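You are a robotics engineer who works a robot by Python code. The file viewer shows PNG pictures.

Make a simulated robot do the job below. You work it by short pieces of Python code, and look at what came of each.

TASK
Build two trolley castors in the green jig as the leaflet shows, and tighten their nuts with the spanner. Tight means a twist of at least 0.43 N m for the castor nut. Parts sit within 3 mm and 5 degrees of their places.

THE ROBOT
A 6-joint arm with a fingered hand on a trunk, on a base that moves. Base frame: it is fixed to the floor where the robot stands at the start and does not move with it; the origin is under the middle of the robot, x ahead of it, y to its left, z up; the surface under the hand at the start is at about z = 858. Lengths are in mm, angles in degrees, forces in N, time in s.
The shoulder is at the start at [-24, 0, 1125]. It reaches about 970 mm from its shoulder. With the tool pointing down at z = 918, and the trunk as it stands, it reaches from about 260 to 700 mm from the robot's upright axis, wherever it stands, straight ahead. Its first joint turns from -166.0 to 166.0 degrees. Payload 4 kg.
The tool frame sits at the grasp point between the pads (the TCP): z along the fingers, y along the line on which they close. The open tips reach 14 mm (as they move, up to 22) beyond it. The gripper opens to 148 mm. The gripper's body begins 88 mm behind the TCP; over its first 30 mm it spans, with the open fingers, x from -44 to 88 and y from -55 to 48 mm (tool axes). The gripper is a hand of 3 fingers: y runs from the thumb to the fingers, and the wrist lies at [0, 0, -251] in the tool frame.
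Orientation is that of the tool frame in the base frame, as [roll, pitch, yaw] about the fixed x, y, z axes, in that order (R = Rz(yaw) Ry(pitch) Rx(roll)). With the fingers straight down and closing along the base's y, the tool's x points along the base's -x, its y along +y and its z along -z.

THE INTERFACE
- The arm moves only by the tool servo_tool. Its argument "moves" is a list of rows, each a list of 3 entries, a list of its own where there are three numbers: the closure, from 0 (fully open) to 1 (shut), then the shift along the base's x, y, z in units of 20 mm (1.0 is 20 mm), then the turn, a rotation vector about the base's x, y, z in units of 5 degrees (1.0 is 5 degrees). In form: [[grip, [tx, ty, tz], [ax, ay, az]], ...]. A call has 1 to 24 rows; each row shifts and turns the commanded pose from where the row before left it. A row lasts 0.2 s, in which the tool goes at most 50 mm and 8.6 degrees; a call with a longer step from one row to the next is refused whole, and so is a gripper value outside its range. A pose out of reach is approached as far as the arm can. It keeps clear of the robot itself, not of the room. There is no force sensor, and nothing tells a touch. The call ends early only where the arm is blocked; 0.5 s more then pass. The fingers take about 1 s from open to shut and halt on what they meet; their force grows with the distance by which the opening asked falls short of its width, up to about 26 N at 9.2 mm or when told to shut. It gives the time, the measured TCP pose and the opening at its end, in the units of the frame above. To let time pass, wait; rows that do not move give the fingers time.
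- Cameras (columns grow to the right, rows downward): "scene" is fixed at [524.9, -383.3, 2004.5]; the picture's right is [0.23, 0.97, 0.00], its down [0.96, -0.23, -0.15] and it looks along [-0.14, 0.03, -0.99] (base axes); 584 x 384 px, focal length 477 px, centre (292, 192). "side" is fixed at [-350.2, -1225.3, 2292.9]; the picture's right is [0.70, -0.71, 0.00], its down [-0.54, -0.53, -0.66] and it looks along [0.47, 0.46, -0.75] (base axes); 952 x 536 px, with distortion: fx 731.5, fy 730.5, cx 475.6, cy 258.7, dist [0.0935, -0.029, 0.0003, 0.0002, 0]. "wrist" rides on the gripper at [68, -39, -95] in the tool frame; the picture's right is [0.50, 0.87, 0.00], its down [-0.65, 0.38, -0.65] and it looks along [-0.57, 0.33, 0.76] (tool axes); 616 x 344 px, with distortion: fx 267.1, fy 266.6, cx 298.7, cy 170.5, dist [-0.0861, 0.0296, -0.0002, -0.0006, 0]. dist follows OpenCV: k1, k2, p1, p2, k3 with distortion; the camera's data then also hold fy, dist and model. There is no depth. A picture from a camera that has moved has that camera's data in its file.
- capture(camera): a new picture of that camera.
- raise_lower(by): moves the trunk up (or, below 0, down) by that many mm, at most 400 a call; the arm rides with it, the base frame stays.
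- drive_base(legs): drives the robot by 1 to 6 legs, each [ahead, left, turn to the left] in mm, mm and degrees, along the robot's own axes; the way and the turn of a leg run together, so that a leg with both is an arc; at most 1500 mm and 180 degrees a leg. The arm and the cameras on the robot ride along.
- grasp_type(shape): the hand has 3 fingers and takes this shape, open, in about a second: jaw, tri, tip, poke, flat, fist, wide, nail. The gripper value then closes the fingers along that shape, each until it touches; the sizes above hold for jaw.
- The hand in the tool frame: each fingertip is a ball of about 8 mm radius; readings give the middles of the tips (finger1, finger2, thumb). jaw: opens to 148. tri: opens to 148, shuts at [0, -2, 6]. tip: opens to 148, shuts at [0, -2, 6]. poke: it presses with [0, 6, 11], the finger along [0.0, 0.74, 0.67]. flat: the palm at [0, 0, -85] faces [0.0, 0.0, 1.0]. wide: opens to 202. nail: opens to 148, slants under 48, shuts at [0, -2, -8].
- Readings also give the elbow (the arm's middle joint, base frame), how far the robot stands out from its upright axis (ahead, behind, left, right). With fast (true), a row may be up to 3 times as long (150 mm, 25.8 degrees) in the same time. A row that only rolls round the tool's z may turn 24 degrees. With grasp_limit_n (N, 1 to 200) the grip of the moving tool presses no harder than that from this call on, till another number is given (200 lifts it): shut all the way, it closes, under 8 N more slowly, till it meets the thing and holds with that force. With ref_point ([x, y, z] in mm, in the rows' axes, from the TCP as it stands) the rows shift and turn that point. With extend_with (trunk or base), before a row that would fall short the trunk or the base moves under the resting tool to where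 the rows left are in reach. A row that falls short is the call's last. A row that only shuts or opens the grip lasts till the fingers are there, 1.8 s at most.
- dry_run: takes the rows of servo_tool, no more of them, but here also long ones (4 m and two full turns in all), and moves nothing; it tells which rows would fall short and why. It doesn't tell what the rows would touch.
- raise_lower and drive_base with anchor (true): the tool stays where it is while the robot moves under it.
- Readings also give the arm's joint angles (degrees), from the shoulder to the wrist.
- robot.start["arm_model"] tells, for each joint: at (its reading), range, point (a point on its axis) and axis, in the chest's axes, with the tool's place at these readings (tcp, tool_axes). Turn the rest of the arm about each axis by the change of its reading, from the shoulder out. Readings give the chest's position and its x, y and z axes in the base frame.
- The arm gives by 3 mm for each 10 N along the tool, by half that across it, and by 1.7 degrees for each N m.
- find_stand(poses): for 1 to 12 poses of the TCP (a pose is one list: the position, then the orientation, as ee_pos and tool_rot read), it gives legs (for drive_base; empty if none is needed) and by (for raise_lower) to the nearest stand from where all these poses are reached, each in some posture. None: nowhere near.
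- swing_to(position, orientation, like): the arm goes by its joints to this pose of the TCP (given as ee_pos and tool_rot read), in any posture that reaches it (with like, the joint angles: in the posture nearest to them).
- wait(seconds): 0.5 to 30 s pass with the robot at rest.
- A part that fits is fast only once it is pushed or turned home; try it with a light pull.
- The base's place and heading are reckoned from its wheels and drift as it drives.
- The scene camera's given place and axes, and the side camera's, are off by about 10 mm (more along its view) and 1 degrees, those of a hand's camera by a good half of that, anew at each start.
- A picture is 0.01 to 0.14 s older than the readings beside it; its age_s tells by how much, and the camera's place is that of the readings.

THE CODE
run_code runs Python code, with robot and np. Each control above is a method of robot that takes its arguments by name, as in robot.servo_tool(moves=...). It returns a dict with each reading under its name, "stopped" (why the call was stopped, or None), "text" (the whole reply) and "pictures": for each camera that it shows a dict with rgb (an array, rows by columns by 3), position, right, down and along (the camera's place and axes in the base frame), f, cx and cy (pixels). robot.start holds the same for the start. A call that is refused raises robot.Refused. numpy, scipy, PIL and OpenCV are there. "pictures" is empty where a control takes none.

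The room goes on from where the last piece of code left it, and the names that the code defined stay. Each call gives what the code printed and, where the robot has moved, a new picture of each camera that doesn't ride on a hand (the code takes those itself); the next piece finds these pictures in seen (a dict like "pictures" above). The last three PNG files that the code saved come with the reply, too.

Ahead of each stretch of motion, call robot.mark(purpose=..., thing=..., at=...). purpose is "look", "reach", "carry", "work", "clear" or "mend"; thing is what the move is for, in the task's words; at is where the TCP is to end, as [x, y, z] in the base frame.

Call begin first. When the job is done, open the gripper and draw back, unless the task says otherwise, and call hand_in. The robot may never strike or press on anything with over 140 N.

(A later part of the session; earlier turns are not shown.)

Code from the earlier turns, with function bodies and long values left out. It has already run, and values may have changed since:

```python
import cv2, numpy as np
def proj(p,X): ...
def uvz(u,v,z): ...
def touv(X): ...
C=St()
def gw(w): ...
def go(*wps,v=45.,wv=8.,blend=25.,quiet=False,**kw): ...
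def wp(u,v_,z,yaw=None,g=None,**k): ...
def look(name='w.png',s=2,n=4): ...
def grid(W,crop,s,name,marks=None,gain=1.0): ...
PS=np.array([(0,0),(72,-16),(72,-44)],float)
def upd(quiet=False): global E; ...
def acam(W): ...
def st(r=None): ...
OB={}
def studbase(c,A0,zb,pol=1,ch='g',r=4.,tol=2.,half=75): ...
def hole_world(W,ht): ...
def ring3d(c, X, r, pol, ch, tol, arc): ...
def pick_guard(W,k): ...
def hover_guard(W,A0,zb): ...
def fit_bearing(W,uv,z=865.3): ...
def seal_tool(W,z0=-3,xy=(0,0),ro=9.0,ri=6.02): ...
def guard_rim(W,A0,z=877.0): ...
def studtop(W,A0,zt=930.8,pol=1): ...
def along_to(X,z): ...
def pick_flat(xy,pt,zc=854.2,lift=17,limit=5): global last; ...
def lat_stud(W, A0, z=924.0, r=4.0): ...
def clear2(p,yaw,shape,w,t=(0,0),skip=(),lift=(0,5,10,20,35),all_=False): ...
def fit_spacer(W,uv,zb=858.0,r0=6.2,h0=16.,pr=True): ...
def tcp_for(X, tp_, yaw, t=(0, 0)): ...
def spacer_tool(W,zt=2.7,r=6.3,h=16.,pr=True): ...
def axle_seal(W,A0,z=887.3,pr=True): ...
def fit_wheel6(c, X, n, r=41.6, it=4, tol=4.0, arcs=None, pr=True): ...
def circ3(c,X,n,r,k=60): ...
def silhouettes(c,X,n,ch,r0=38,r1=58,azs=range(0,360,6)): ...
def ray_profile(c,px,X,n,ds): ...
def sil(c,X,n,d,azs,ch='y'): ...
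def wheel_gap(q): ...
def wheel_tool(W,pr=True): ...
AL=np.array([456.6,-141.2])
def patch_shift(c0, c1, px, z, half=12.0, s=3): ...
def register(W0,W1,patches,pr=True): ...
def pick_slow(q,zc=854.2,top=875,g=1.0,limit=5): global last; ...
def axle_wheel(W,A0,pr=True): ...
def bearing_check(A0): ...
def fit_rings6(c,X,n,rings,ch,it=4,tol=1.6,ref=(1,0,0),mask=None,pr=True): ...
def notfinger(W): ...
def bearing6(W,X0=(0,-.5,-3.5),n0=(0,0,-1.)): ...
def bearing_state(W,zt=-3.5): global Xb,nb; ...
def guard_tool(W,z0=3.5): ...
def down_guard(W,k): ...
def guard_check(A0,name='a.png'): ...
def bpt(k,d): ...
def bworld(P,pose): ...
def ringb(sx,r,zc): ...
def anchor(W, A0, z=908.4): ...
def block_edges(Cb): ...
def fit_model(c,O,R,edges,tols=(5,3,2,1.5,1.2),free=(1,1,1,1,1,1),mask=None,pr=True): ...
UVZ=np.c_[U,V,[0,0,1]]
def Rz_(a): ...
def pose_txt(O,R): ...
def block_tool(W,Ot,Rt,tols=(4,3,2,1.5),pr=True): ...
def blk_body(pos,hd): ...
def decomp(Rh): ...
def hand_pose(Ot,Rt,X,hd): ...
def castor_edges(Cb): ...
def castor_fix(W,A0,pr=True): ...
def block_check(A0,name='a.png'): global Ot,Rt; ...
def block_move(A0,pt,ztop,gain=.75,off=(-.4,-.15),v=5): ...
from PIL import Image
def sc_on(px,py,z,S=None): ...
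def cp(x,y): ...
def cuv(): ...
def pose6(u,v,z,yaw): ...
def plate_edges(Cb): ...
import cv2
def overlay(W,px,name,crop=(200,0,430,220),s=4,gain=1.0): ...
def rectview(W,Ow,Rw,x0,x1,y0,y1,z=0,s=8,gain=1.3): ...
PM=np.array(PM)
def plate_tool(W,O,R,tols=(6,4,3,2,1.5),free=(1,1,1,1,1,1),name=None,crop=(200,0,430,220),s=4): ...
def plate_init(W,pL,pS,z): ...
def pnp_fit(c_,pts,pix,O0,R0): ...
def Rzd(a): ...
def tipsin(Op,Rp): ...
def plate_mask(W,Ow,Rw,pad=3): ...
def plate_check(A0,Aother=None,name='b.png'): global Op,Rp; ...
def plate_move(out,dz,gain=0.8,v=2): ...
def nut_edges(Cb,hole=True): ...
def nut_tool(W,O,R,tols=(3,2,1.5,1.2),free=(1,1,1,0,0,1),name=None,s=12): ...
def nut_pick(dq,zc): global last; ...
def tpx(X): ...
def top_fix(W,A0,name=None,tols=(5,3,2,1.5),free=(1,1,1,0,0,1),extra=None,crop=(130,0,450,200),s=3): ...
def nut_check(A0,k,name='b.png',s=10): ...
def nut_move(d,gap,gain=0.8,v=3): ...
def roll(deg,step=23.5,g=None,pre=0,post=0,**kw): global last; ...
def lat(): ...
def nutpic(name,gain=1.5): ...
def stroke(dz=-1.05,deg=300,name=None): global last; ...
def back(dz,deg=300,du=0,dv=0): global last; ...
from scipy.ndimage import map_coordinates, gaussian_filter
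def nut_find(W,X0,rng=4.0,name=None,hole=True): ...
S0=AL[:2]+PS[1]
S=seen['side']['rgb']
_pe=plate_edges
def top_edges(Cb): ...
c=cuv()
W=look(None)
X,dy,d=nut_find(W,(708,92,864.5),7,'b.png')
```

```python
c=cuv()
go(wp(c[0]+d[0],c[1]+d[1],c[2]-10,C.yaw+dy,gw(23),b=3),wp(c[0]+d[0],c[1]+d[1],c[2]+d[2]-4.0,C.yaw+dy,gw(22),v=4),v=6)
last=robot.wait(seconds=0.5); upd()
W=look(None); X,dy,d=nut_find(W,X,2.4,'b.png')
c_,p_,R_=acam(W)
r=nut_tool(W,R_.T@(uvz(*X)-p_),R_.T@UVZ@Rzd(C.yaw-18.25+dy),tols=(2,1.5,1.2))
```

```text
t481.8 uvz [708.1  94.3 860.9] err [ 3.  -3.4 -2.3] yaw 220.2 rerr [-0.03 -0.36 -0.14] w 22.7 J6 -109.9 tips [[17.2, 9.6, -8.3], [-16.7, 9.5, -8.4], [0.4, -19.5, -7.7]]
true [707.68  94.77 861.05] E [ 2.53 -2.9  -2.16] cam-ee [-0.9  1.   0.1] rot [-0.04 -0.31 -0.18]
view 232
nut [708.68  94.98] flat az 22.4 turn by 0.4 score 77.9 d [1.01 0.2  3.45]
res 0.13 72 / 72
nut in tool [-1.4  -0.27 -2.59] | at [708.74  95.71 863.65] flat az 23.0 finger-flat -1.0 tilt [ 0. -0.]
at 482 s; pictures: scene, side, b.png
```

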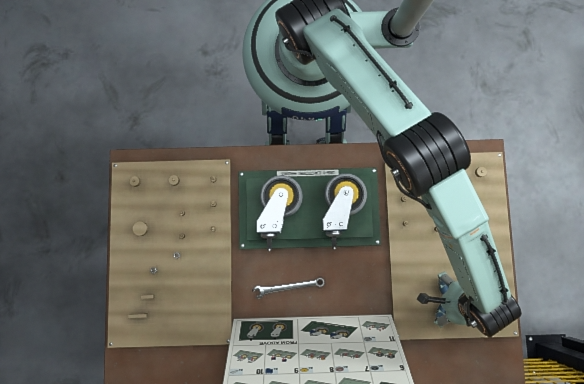

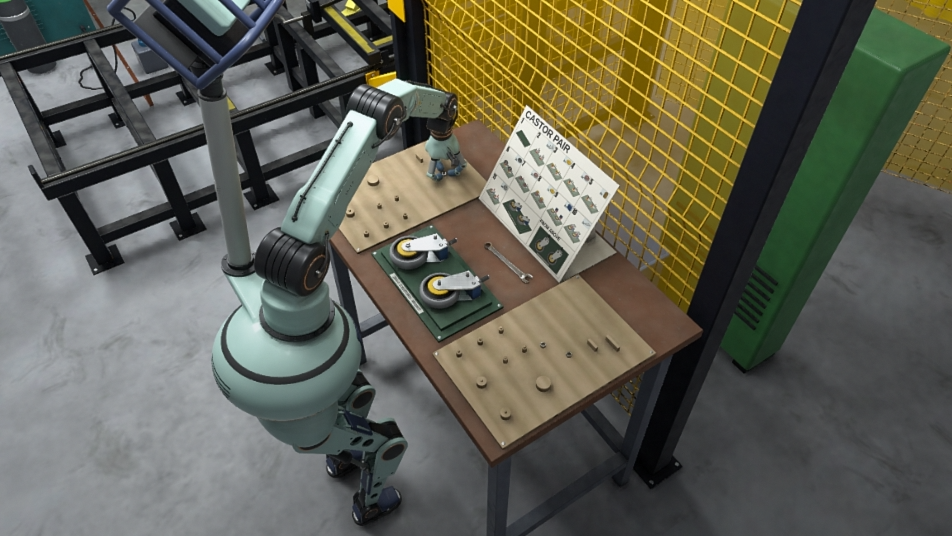

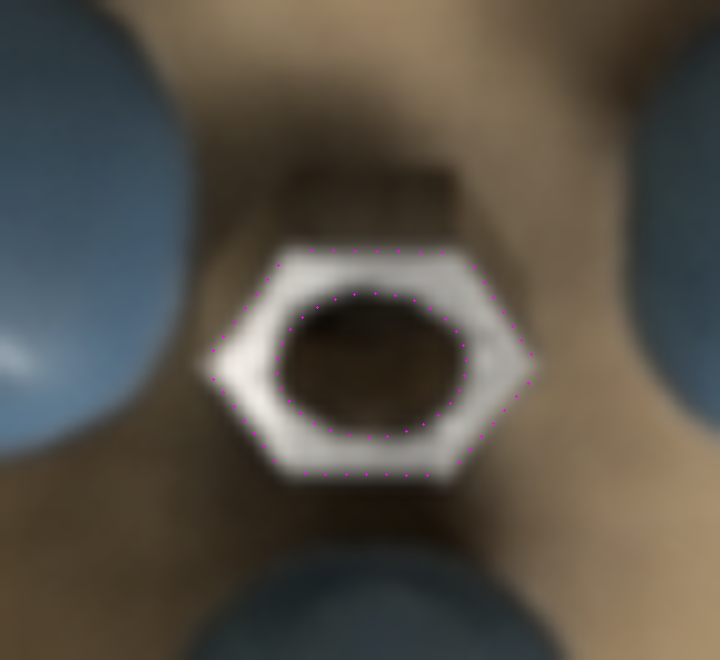

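```python
def nut_depth(name=None):
    W=look(None); col=W['rgb'][138:182,313:317].mean((1,2)); g=np.diff(col)
    print('profile',col.round().astype(int).tolist(),'w',last['width'])
    if name: grid(W,(285,130,345,190),10,name,gain=1.3)
    return W
def nut_pick2(dq,dz):
    global last
    c=cuv(); u,v,z=c[0]+dq[0],c[1]+dq[1],c[2]+dz
    go(wp(u,v,z,C.yaw,C.g),v=2)
    go(dict(g=1.0),grasp_limit_n=5)
    last=robot.wait(seconds=0.5); st(); nut_depth('a.png')
    go(wp(u,v,z+5,C.yaw,1.0,v=1.2,b=0.1),wp(u,v,z+14,C.yaw,1.0,v=4),v=3)
    nut_depth('b.png')
nut_pick2((0.7,0.3),-1.4)
```

```text
t482.9 uvz [708.5  95.8 858.7] err [ 2.7 -2.2 -3.1] yaw 220.2 rerr [-0.03 -0.36 -0.14] w 23.2 J6 -109.9 tips [[17.2, 9.6, -8.3], [-16.7, 9.5, -8.4], [0.4, -19.5, -7.7]]
t484.3 uvz [708.2  96.6 860.5] err [ 2.3 -1.3 -1.3] yaw 220.2 rerr [ 0.05 -0.42 -0.14] w 10.1 J6 -109.9 tips [[11.1, 6.1, -8.3], [-10.6, 5.9, -9.0], [-0.1, -12.4, -8.9]]
t484.8 uvz [708.2  96.5 860.6] err [ 2.3 -1.4 -1.2] yaw 220.2 rerr [ 0.05 -0.42 -0.14] w 10.0 J6 -109.9 tips [[10.1, 6.7, -9.2], [-10.6, 5.9, -9.0], [-0.1, -12.4, -8.9]]
view 233
profile [45, 43, 41, 40, 38, 37, 36, 35, 30, 21, 17, 18, 19, 20, 22, 23, 46, 92, 131, 140, 118, 72, 26, 8, 8, 9, 13, 20, 22, 23, 24, 25, 26, 27, 28, 27, 23, 20, 20, 23, 26, 23, 24, 30] w 10.0
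t486.7 uvz [708.8  95.  873. ] err [ 3.  -2.9 -2.8] yaw 220.2 rerr [ 0.05 -0.42 -0.14] w 9.0 J6 -110.0 tips [[10.1, 6.7, -9.2], [-10.6, 5.9, -9.0], [-0.1, -12.4, -8.9]]
view 234
profile [82, 81, 80, 80, 80, 79, 78, 71, 54, 47, 46, 46, 46, 46, 45, 55, 86, 114, 117, 98, 85, 84, 86, 86, 88, 87, 76, 55, 39, 37, 37, 36, 35, 35, 34, 27, 18, 15, 15, 16, 20, 21, 23, 26] w 9.0
at 487 s; pictures: scene, side, a.png, b.png
```

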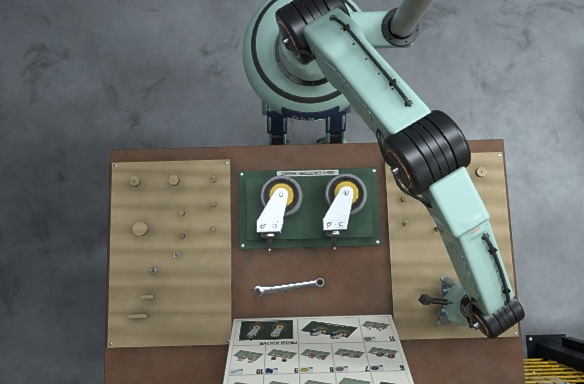

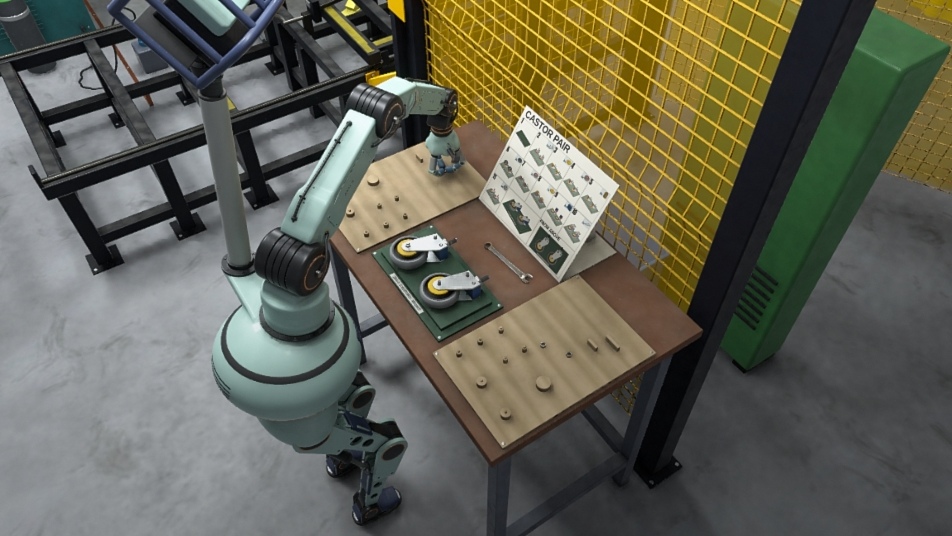

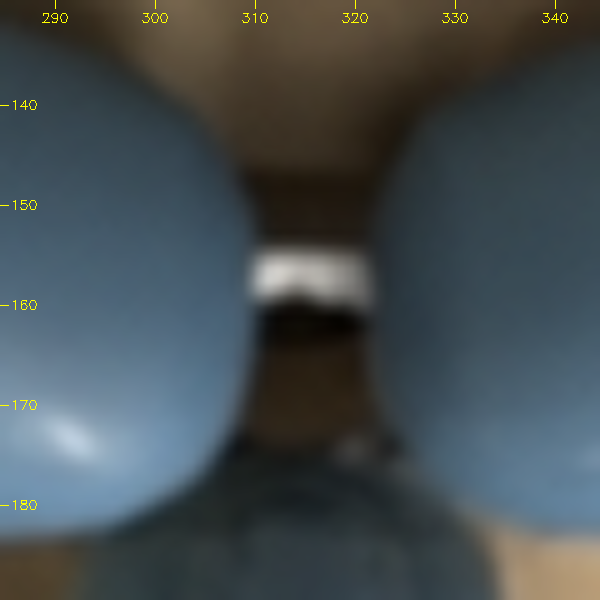

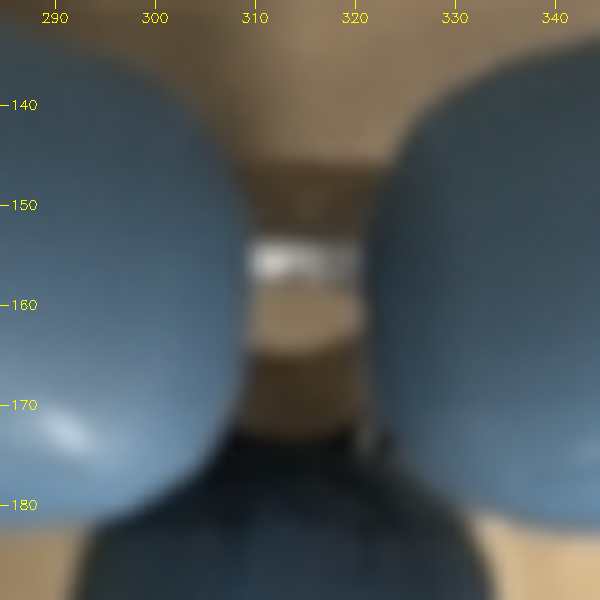

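```python
def top_fix(W,A0,name=None,tols=(5,3,2,1.5),free=(1,1,1,0,0,1),crop=(130,0,530,220),s=3):
    c_,p_,R_=acam(W); nf=notfinger(W)
    mk=lambda px:(nf(px)|(np.asarray(px)[...,1]<117))&~((np.asarray(px)[...,1]>117)&(np.abs(np.asarray(px)[...,0]-314)>70))
    r=fit_model(c_,uvz(A0[0]+0.5,A0[1]+1,920.2),UVZ,top_edges,tols,free,mask=mk)
    Ow,Rw=r[0],r[1]; Ru=UVZ.T@Rw
    print('plate off',(touv(Ow)-np.r_[A0[0],A0[1],920.2]).round(2),'hd %.2f'%np.degrees(np.arctan2(Ru[1,0],Ru[0,0])))
    if name:
        m=[proj(c_,Ow+top_edges(Rw.T@(np.array(c_['position'])-Ow))[0]@Rw.T)]
        a=np.radians(np.arange(0,360,30))
        m.append(proj(c_,Ow+np.array([[h[0]+r_*np.cos(x),h[1]+r_*np.sin(x),z] for h in PS for x in a for r_,z in ((4.5,0),)])@Rw.T))
        overlay(W,m,name,crop,s)
    return Ow,Rw
On=np.array([-0.3,-0.45,-3.3]); c=cuv()
robot.mark(purpose="carry",thing="nut",at=list(uvz(S0[0],S0[1],928)))
go(wp(c[0]-3,c[1]-4,903,C.yaw,1.0,v=10,b=12),wp(620,-20,957,240,1.0,v=26,b=30),wp(S0[0]+5,S0[1]+14,956,252,1.0,v=24,b=8),wp(S0[0]-2.4,S0[1]+3.4,945,252,1.0,v=5),v=25,wv=8)
last=robot.wait(seconds=0.5); st()
W,d=nut_check(AL,1); Ow,Rw=top_fix(W,AL,'a.png')
```

```text
t490.7 uvz [ 528.5 -155.9  940.1] err [ 2.3 -2.1 -4.9] yaw 252.0 rerr [-0.02 -0.2  -0.4 ] w 9.0 J6 -162.5 tips [[10.1, 4.7, -8.9], [-11.3, 4.4, -9.4], [-0.1, -12.4, -8.9]]
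t491.2 uvz [ 528.5 -156.2  940. ] err [ 2.3 -2.4 -5. ] yaw 252.0 rerr [-0.12 -0.19 -0.4 ] w 8.9 J6 -162.5 tips [[10.4, 4.6, -8.0], [-11.3, 4.4, -9.4], [-0.1, -12.4, -8.9]]
view 235
res 0.2 66 / 207
plate off [-1.35  2.05 -0.78] hd -0.12
nut-stud [ 2.11 -0.45  7.1 ] E [ 2.6 -2.2 -4.8]
res 0.2 66 / 207
plate off [-1.35  2.05 -0.78] hd -0.12
at 491 s; pictures: scene, side, b.png, a.png
```

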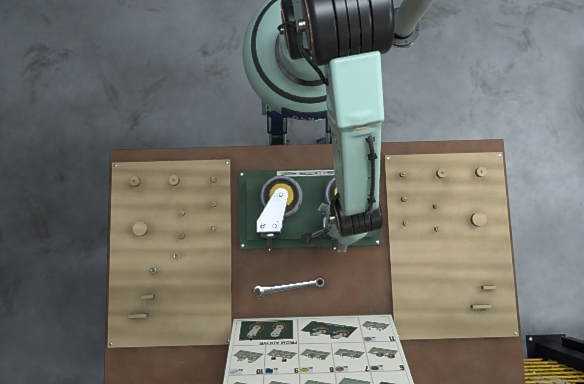

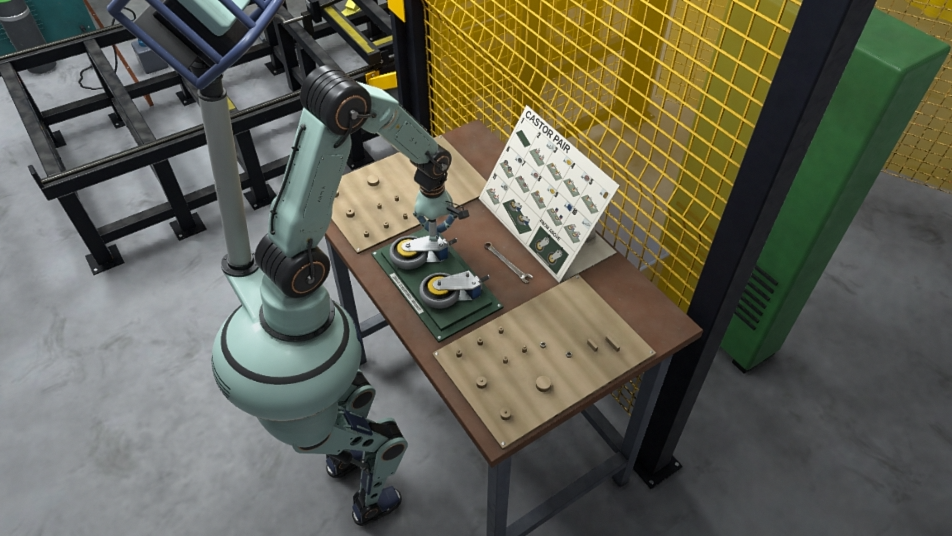

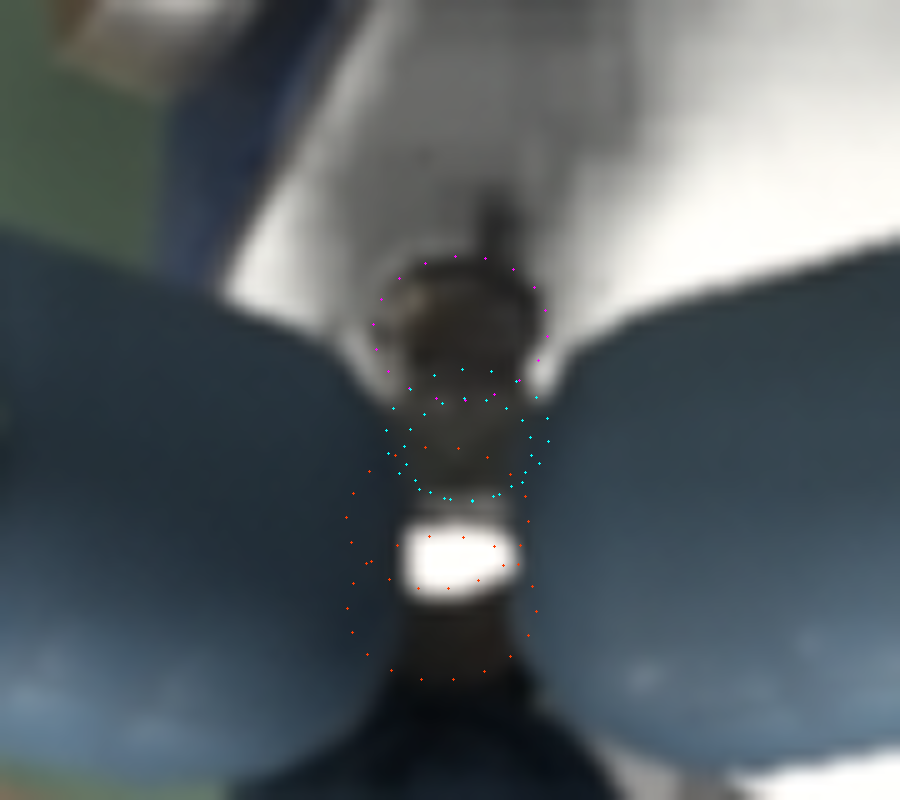

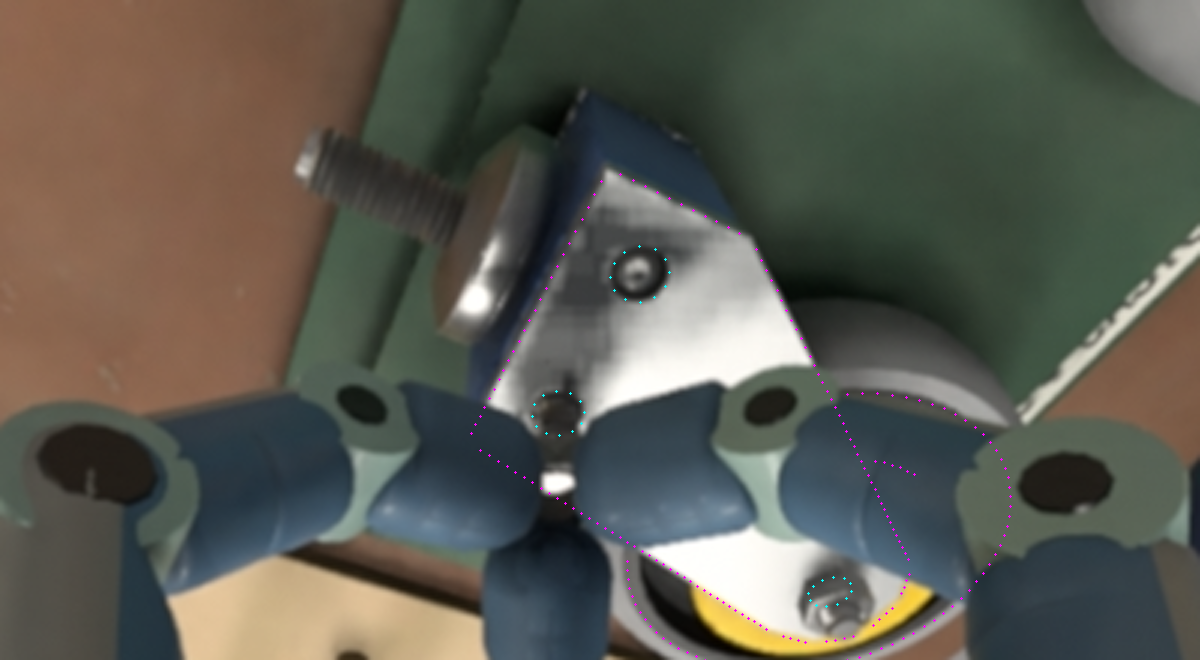

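```python
On=np.array([-0.1,-0.1,-3.3])
nut_move(np.array([1.6,-0.55,7.1]),2.8,gain=0.8,v=2)
W,d=nut_check(AL,1,'a.png')
if np.hypot(*d[:2])<1.3:
    nut_move(d,d[2]-1,gain=0.6,v=1)
    c=cuv(); go(wp(c[0],c[1],c[2]-(d[2]-1)-5.5,C.yaw,C.g),v=1.8)
    W,d=nut_check(AL,1,'b.png')
```

```text
t492.3 uvz [ 528.2 -154.9  936.8] err [ 3.3 -1.5 -3.9] yaw 252.0 rerr [-0.12 -0.19 -0.4 ] w 8.9 J6 -162.2 tips [[10.4, 4.6, -8.0], [-11.3, 4.4, -9.4], [-0.1, -12.4, -8.9]]
view 236
res 0.21 67 / 207
plate off [-0.41  2.41 -0.53] hd -0.38
nut-stud [0.75 0.49 3.01] E [ 3.8 -1.5 -4.3]
t492.7 uvz [ 527.3 -154.8  936.7] err [ 2.8 -1.1 -3. ] yaw 252.0 rerr [-0.12 -0.19 -0.4 ] w 8.9 J6 -162.3 tips [[10.4, 4.6, -8.0], [-11.3, 4.4, -9.4], [-0.1, -12.4, -8.9]]
t494.0 uvz [ 528.1 -157.2  929.2] err [ 3.6 -3.5 -3. ] yaw 252.0 rerr [-0.12 -0.19 -0.4 ] w 8.4 J6 -162.4 tips [[10.4, 4.6, -8.0], [-10.7, 5.6, -8.4], [-0.3, -11.7, -7.4]]
view 237
res 0.2 59 / 207
plate off [-1.41  2.31 -1.08] hd -0.19
nut-stud [ 0.51 -1.2  -4.17] E [ 3.1 -2.7 -3.5]
at 494 s; pictures: scene, side, a.png, b.png
```

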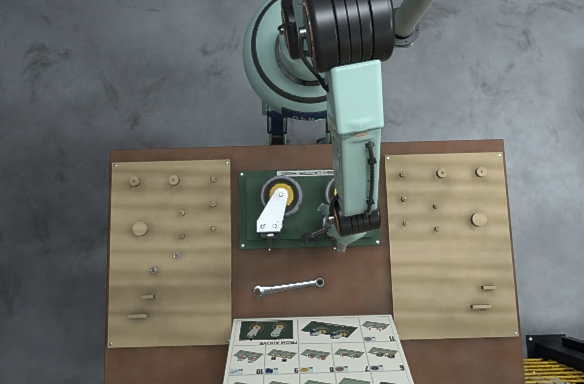

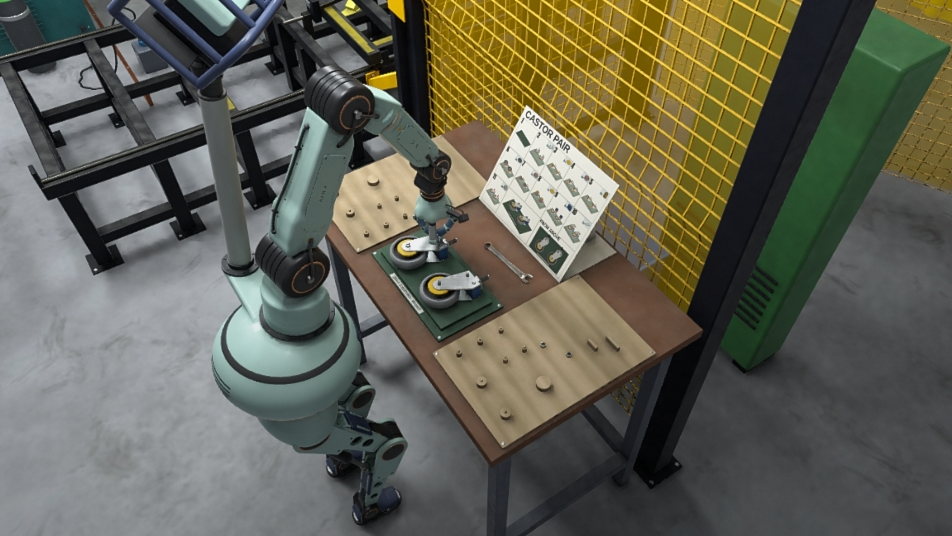

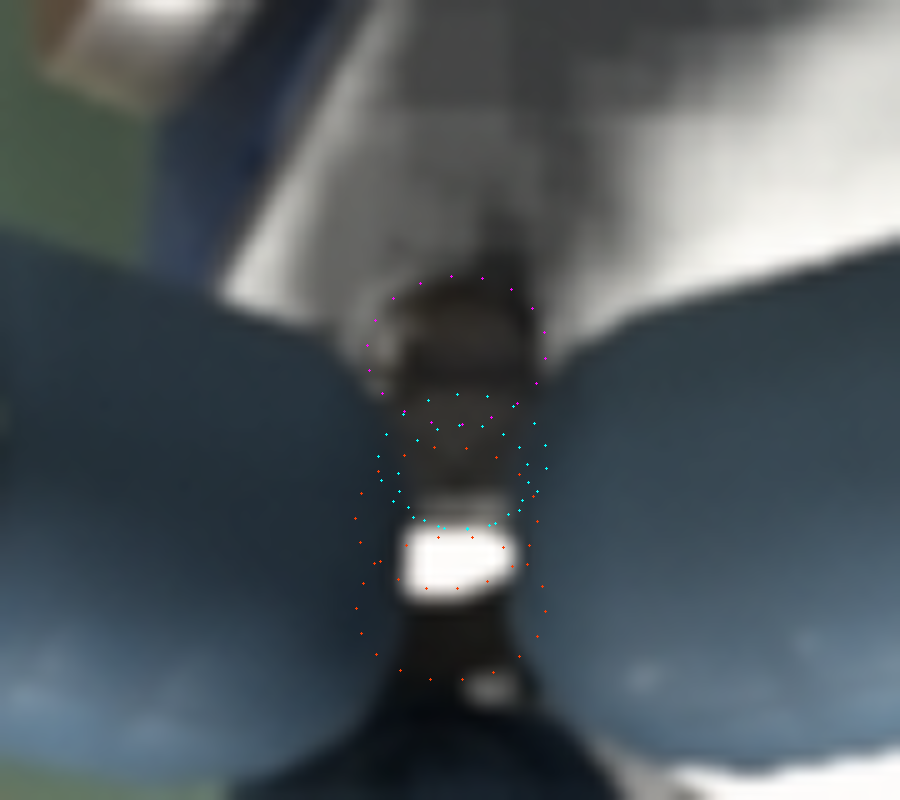

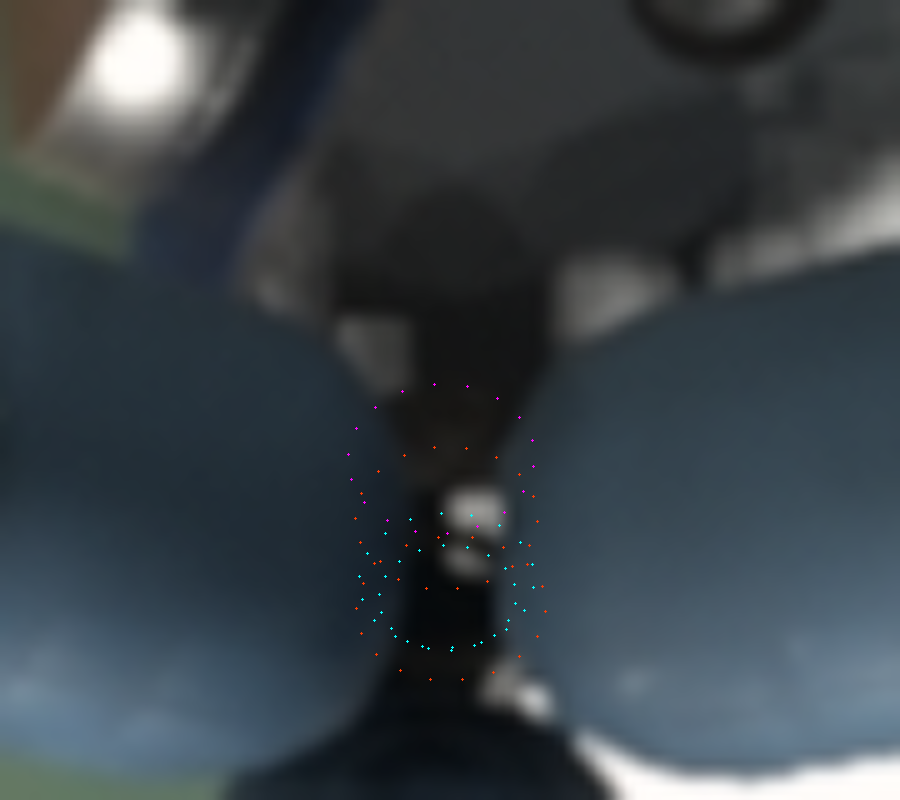

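```python
c=cuv()
robot.mark(purpose="work",thing="nut",at=list(uvz(S0[0],S0[1],923)))
go(wp(c[0]-0.3,c[1]+0.6,c[2]-2.4,C.yaw,C.g),v=1.5)
roll(-322,step=20); TURN=322
go(dict(g=gw(22)))
W=nutpic('a.png')
```

```text
t494.7 uvz [ 527.5 -155.6  929.5] err [ 3.4 -2.6 -0.3] yaw 252.0 rerr [-0.03 -0.3  -0.4 ] w 9.9 J6 -162.1 tips [[11.3, 5.1, -9.2], [-10.1, 5.4, -9.0], [-0.1, -12.2, -8.4]]
t498.5 uvz [ 527.1 -157.3  927.5] err [ 2.9 -4.2 -2.3] yaw -70.0 rerr [ 0.22  0.02 -0.2 ] w 9.8 J6 158.8 tips [[11.3, 5.1, -9.2], [-10.1, 5.4, -9.0], [-0.1, -12.2, -8.4]]
t499.6 uvz [ 524.6 -155.8  927.4] err [ 0.5 -2.8 -2.4] yaw -70.0 rerr [ 0.12  0.19 -0.1 ] w 21.5 J6 158.8 tips [[16.5, 8.8, -8.1], [-15.6, 8.4, -8.5], [-0.1, -18.9, -7.3]]
view 238
at 500 s; pictures: scene, side, a.png
```

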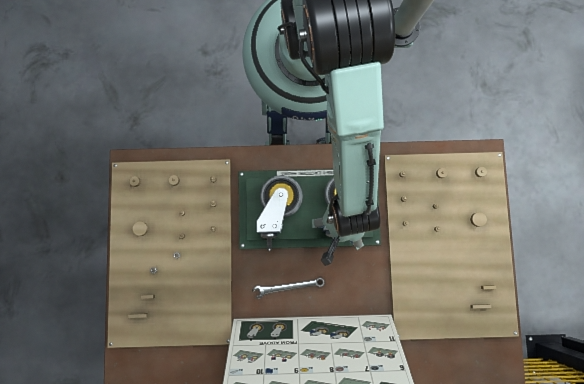

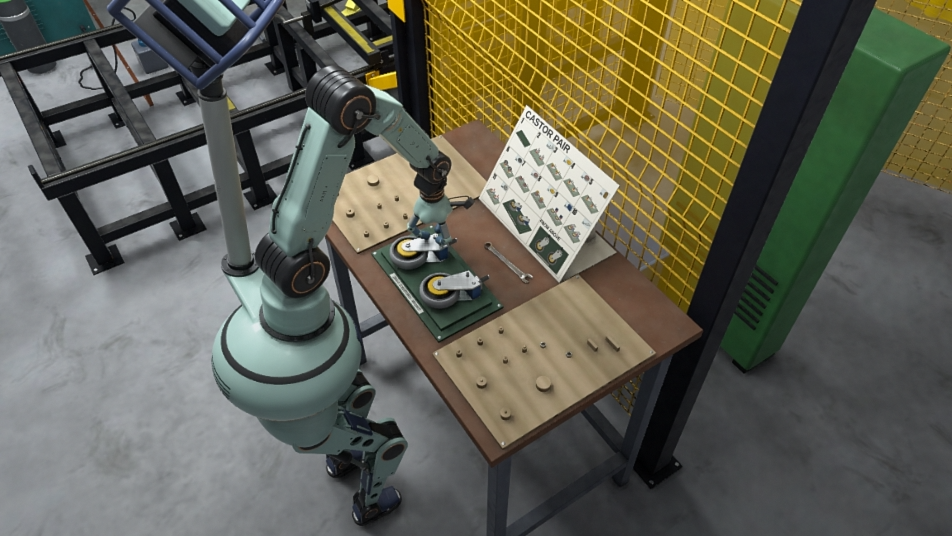

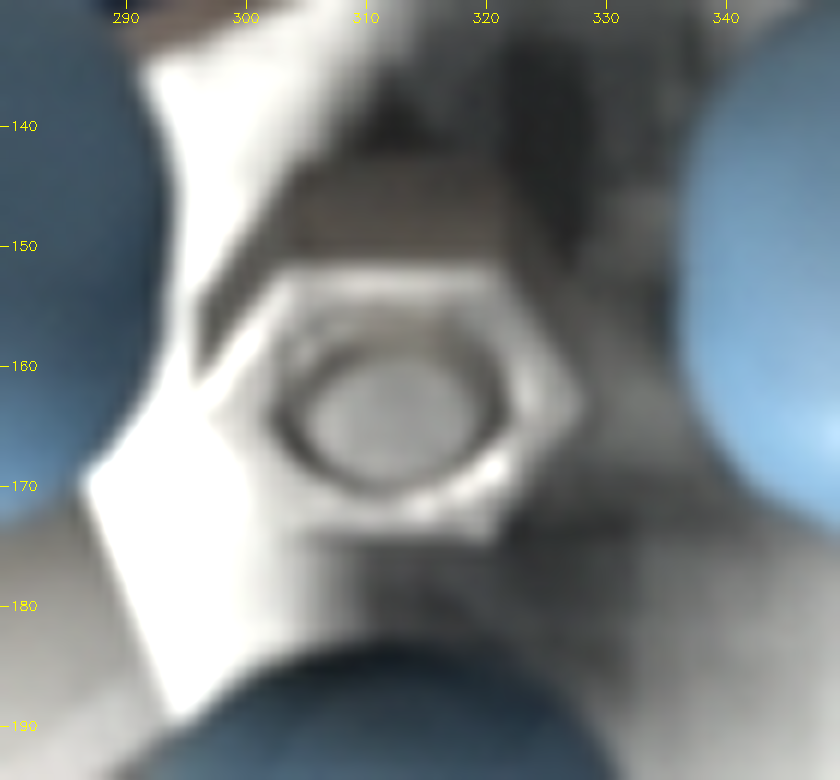

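```python
def stroke2(dz,deg=300,du=0,dv=0,name=None):
    global TURN
    back(dz,300,du,dv)
    go(dict(g=1.0),grasp_limit_n=5,quiet=True); a=lat()
    roll(-deg); TURN+=deg; print('closed',a[1],'end',lat(),TURN)
    go(dict(g=gw(22)),quiet=True)
    if name: return nutpic(name)
stroke2(-1.7,du=0.3,dv=0.2,name='a.png'); stroke2(-1.1,name='b.png'); W=stroke2(-1.1,name='c.png')
```

```text
t506.9 uvz [ 527.4 -156.1  925.3] err [ 3.  -3.2 -2.8] yaw -70.0 rerr [ 0.29 -0.29 -0.7 ] w 9.5 J6 159.3 tips [[9.4, 5.8, -7.6], [-8.1, 7.4, -8.3], [0.0, -12.3, -9.1]]
closed [10.2 12.7 12.8] end (array([ 0.3, -2.4,  0. ]), array([11. , 11. , 12.3])) 622
view 239
t515.1 uvz [ 525.9 -156.2  924.4] err [ 1.5 -3.3 -2.6] yaw -70.0 rerr [ 0.29 -0.29 -0.6 ] w 10.0 J6 159.1 tips [[10.2, 6.1, -8.3], [-9.8, 6.6, -8.1], [-0.7, -12.6, -10.6]]
closed [11.1 11.9 14.5] end (array([ 0.2, -0.8, -0.7]), array([11.9, 11.8, 12.6])) 922
view 240
t523.5 uvz [ 526.4 -156.9  923.6] err [ 1.9 -4.  -2.3] yaw -70.0 rerr [ 0.28 -0.07 -0.5 ] w 11.0 J6 159.4 tips [[9.8, 5.4, -8.1], [-8.9, 5.6, -8.6], [0.7, -13.0, -10.1]]
closed [11.2 12.7 13.8] end (array([-0.2, -0.4,  0.7]), array([11.2, 10.5, 13. ])) 1222
view 241
at 525 s; pictures: scene, side, a.png, b.png, c.png
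```

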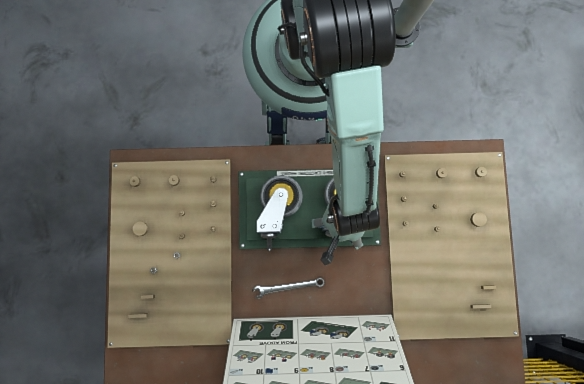

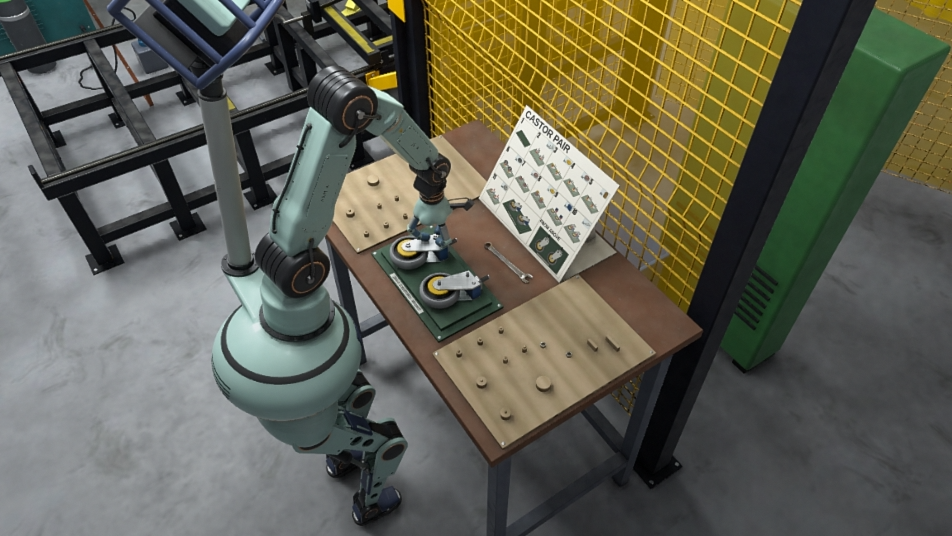

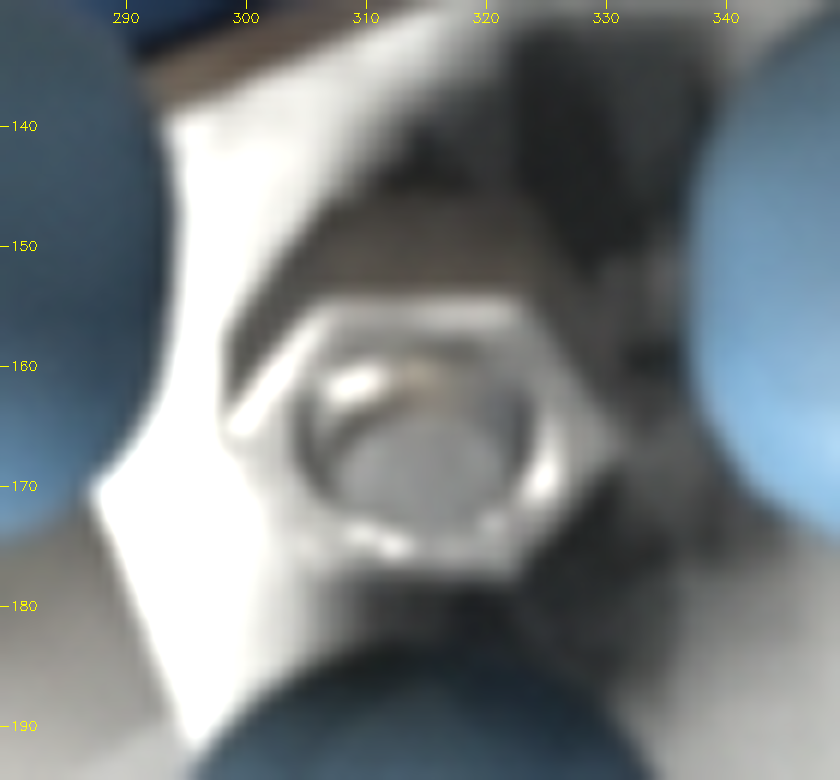

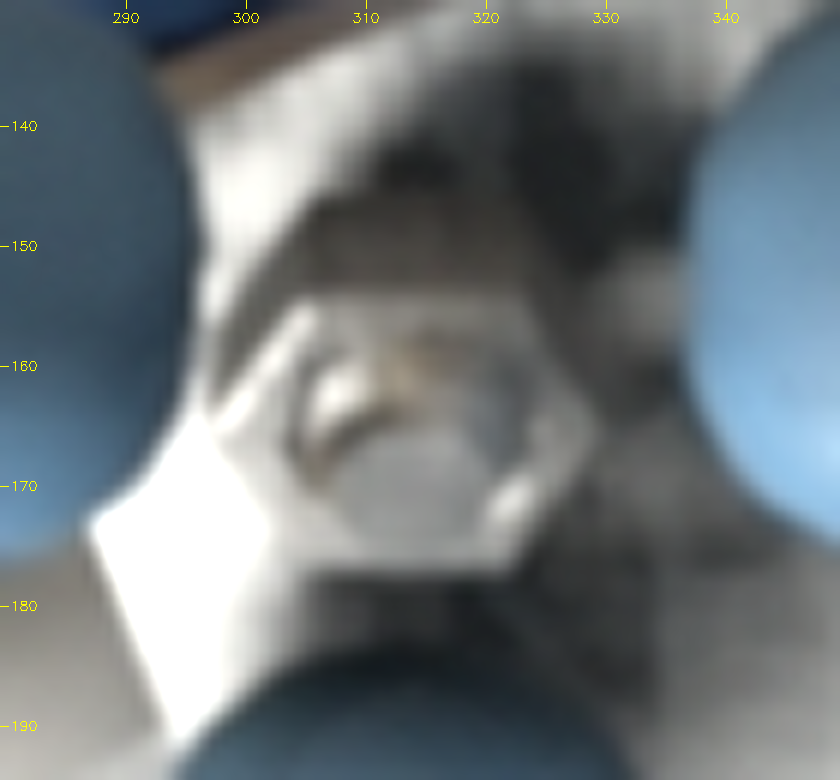

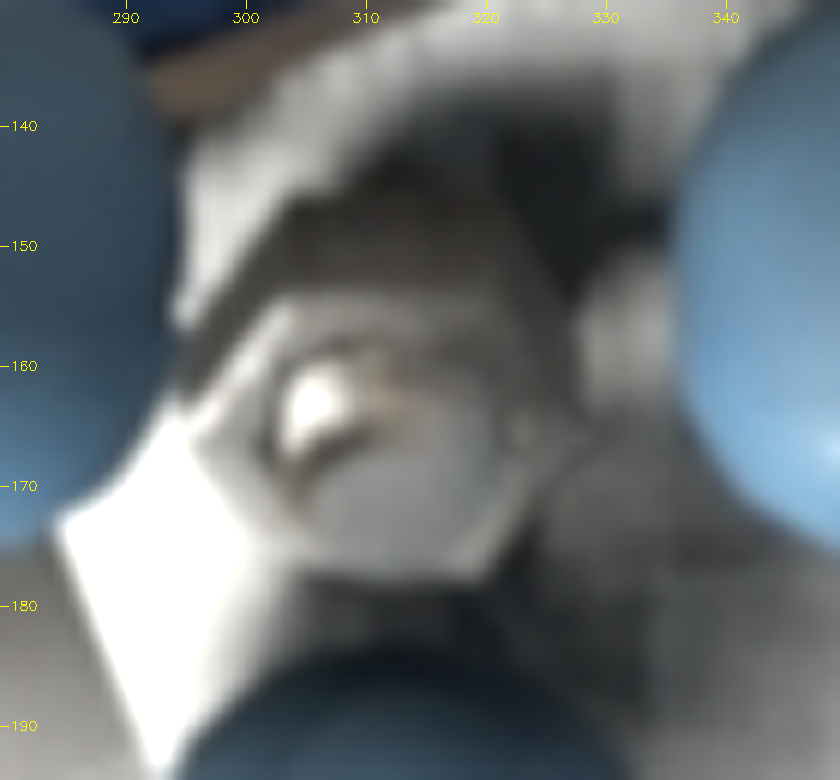

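```python
W=stroke2(-0.8,deg=222,du=0.3,name='a.png')
```

```text
t531.6 uvz [ 527.5 -158.8  921.2] err [ 2.7 -6.  -3.9] yaw 8.0 rerr [ 0.13 -0.06 -0.5 ] w 9.5 J6 81.6 tips [[10.0, 6.5, -7.6], [-8.9, 5.7, -7.2], [0.0, -13.0, -8.4]]
closed [10.  11.6 15.5] end (array([ 0.6, -0.5,  0. ]), array([11.9, 10.6, 13. ])) 1444
view 242
at 533 s; pictures: scene, side, a.png
```

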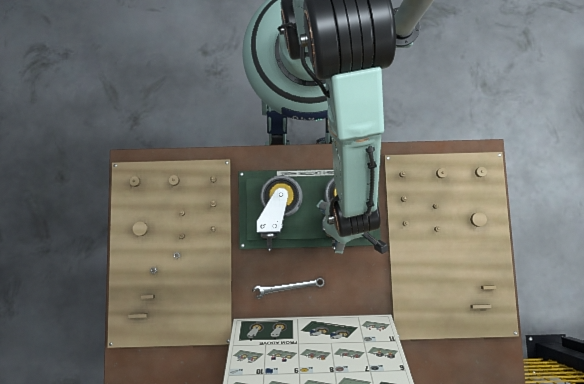

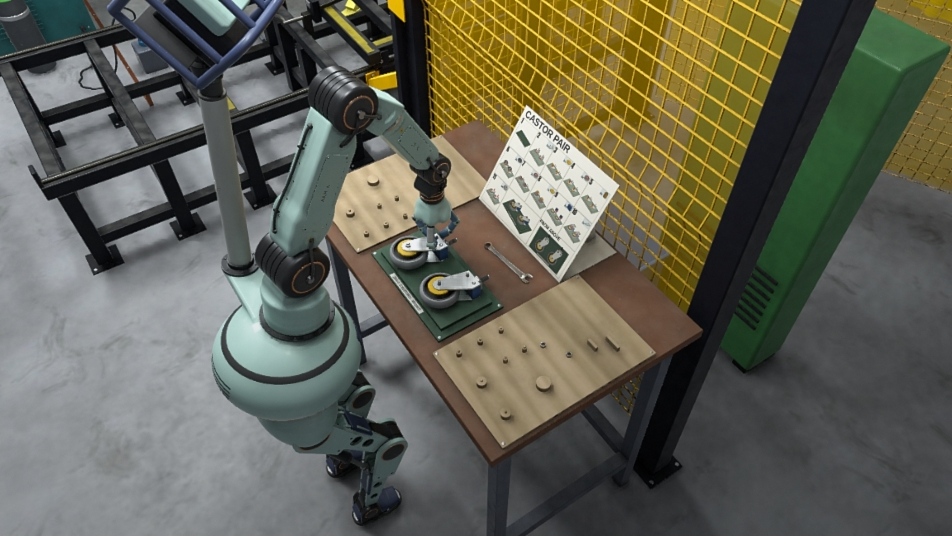

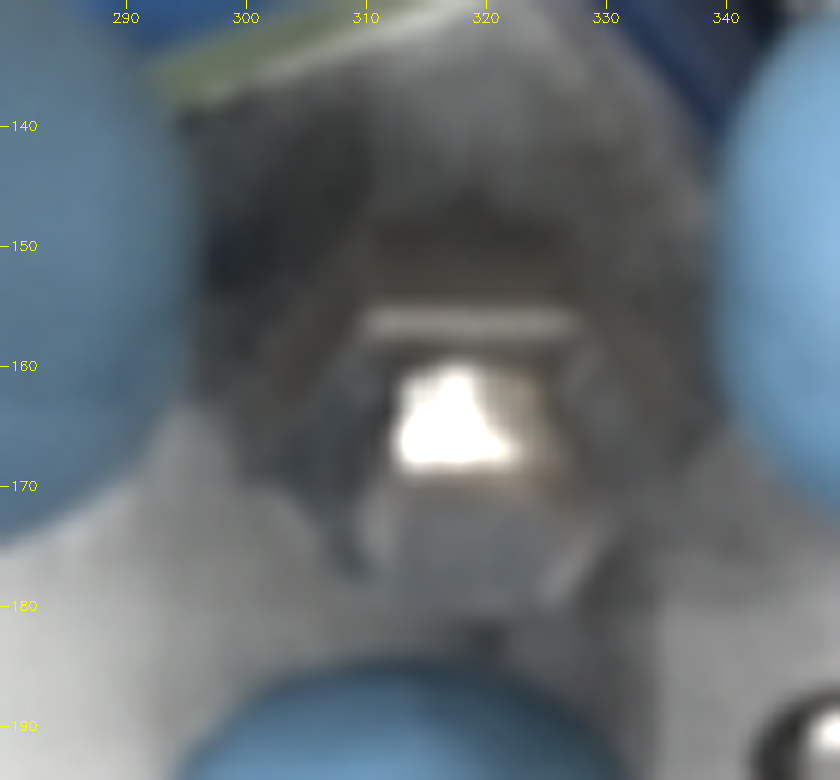

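```python
def edge_slope(W,y0=150,y1=165):
    G=gaussian_filter(W['rgb'].astype(float).mean(2),0.5); return G
def snug(step=20,n=4):
    global TURN
    ims=[]
    for i in range(n):
        roll(-step,step=20); TURN+=step
        W=look(None); ims.append(cv2.resize(np.clip(W['rgb'][140:185,297:333]*1.8,0,255).astype(np.uint8),None,fx=9,fy=9,interpolation=cv2.INTER_CUBIC)); print(TURN,lat())
    Image.fromarray(np.hstack(ims)).save('a.png')
c=cuv(); go(wp(c[0]-0.3,c[1]+1.2,c[2],C.yaw,C.g),v=2,quiet=True)
go(dict(g=1.0),grasp_limit_n=5,quiet=True)
snug(20,2)
```

```text
t535.5 uvz [ 527.  -154.4  920.4] err [ 2.5 -2.8 -4.7] yaw -12.0 rerr [ 0.   0.1 -0.4] w 9.2 J6 101.7 tips [[12.1, 6.5, -7.8], [-10.1, 5.7, -8.8], [-0.3, -11.6, -9.8]]
view 243
1464 (array([-0.4,  0.1, -0.3]), array([13.7, 11.6, 11.6]))
t536.2 uvz [ 528.5 -154.6  920.5] err [ 4.  -3.  -4.6] yaw -32.0 rerr [-0.03 -0.09 -0.3 ] w 8.9 J6 121.6 tips [[12.7, 6.0, -7.7], [-10.1, 5.7, -8.8], [-0.3, -11.6, -9.8]]
view 244
1484 (array([-1.2,  0.1, -0.3]), array([14. , 11.6, 11.6]))
at 536 s; pictures: scene, side, a.png
```

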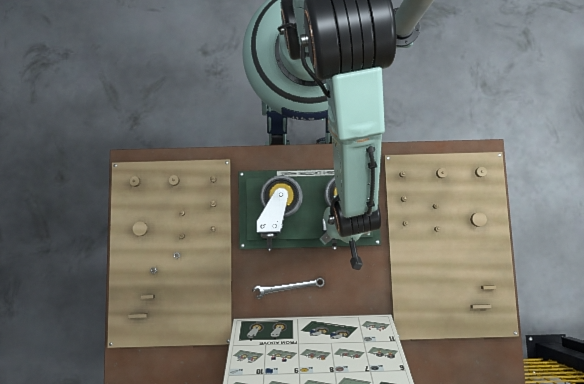

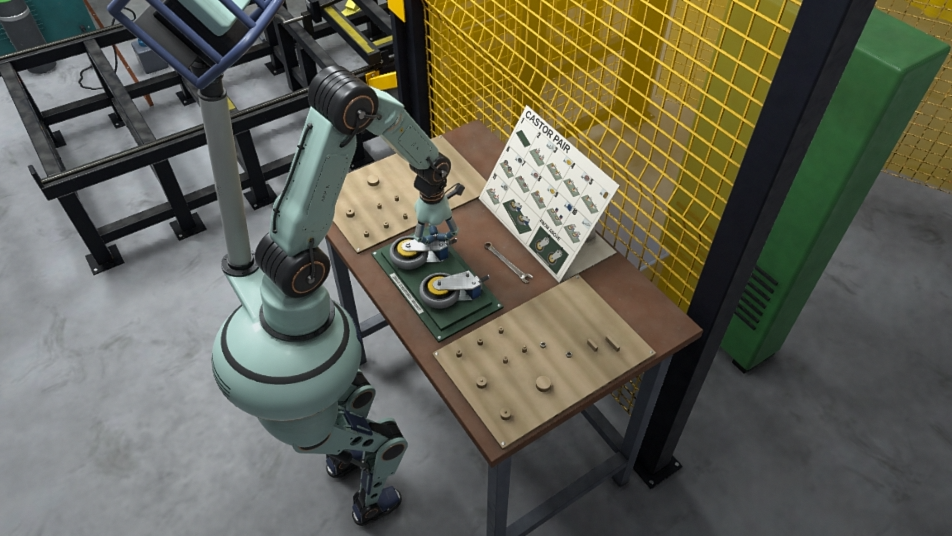

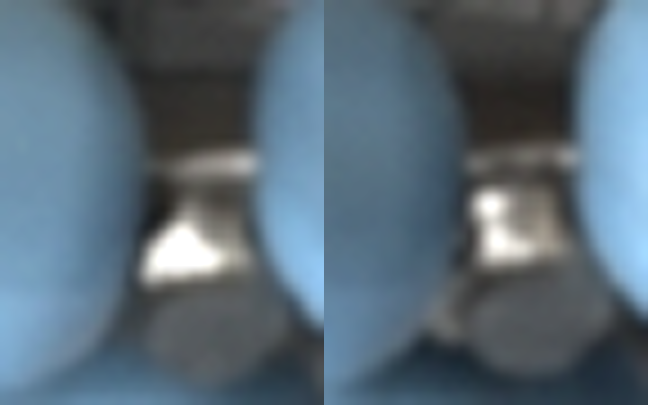

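```python
snug(21,2)
go(dict(g=gw(22)),quiet=True); W=nutpic('b.png')
```

```text
t537.0 uvz [ 528.6 -154.2  921. ] err [ 4.1 -2.5 -4.1] yaw -53.0 rerr [ 0.13  0.15 -0.4 ] w 8.9 J6 142.5 tips [[13.7, 5.9, -7.8], [-10.1, 5.7, -8.8], [-0.6, -11.4, -8.1]]
view 245
1505 (array([-1.7,  0.1, -0.6]), array([14.9, 11.6, 11.4]))
t537.9 uvz [ 526.5 -155.7  920.7] err [ 2.1 -4.1 -4.4] yaw -74.0 rerr [ 0.27 -0.08 -0.2 ] w 9.3 J6 163.1 tips [[11.6, 6.6, -8.3], [-10.1, 5.7, -8.8], [-0.2, -13.2, -7.3]]
view 246
1526 (array([-0.1,  0.1, -0.2]), array([13.3, 11.6, 13.2]))
view 247
at 539 s; pictures: scene, side, a.png, b.png
```

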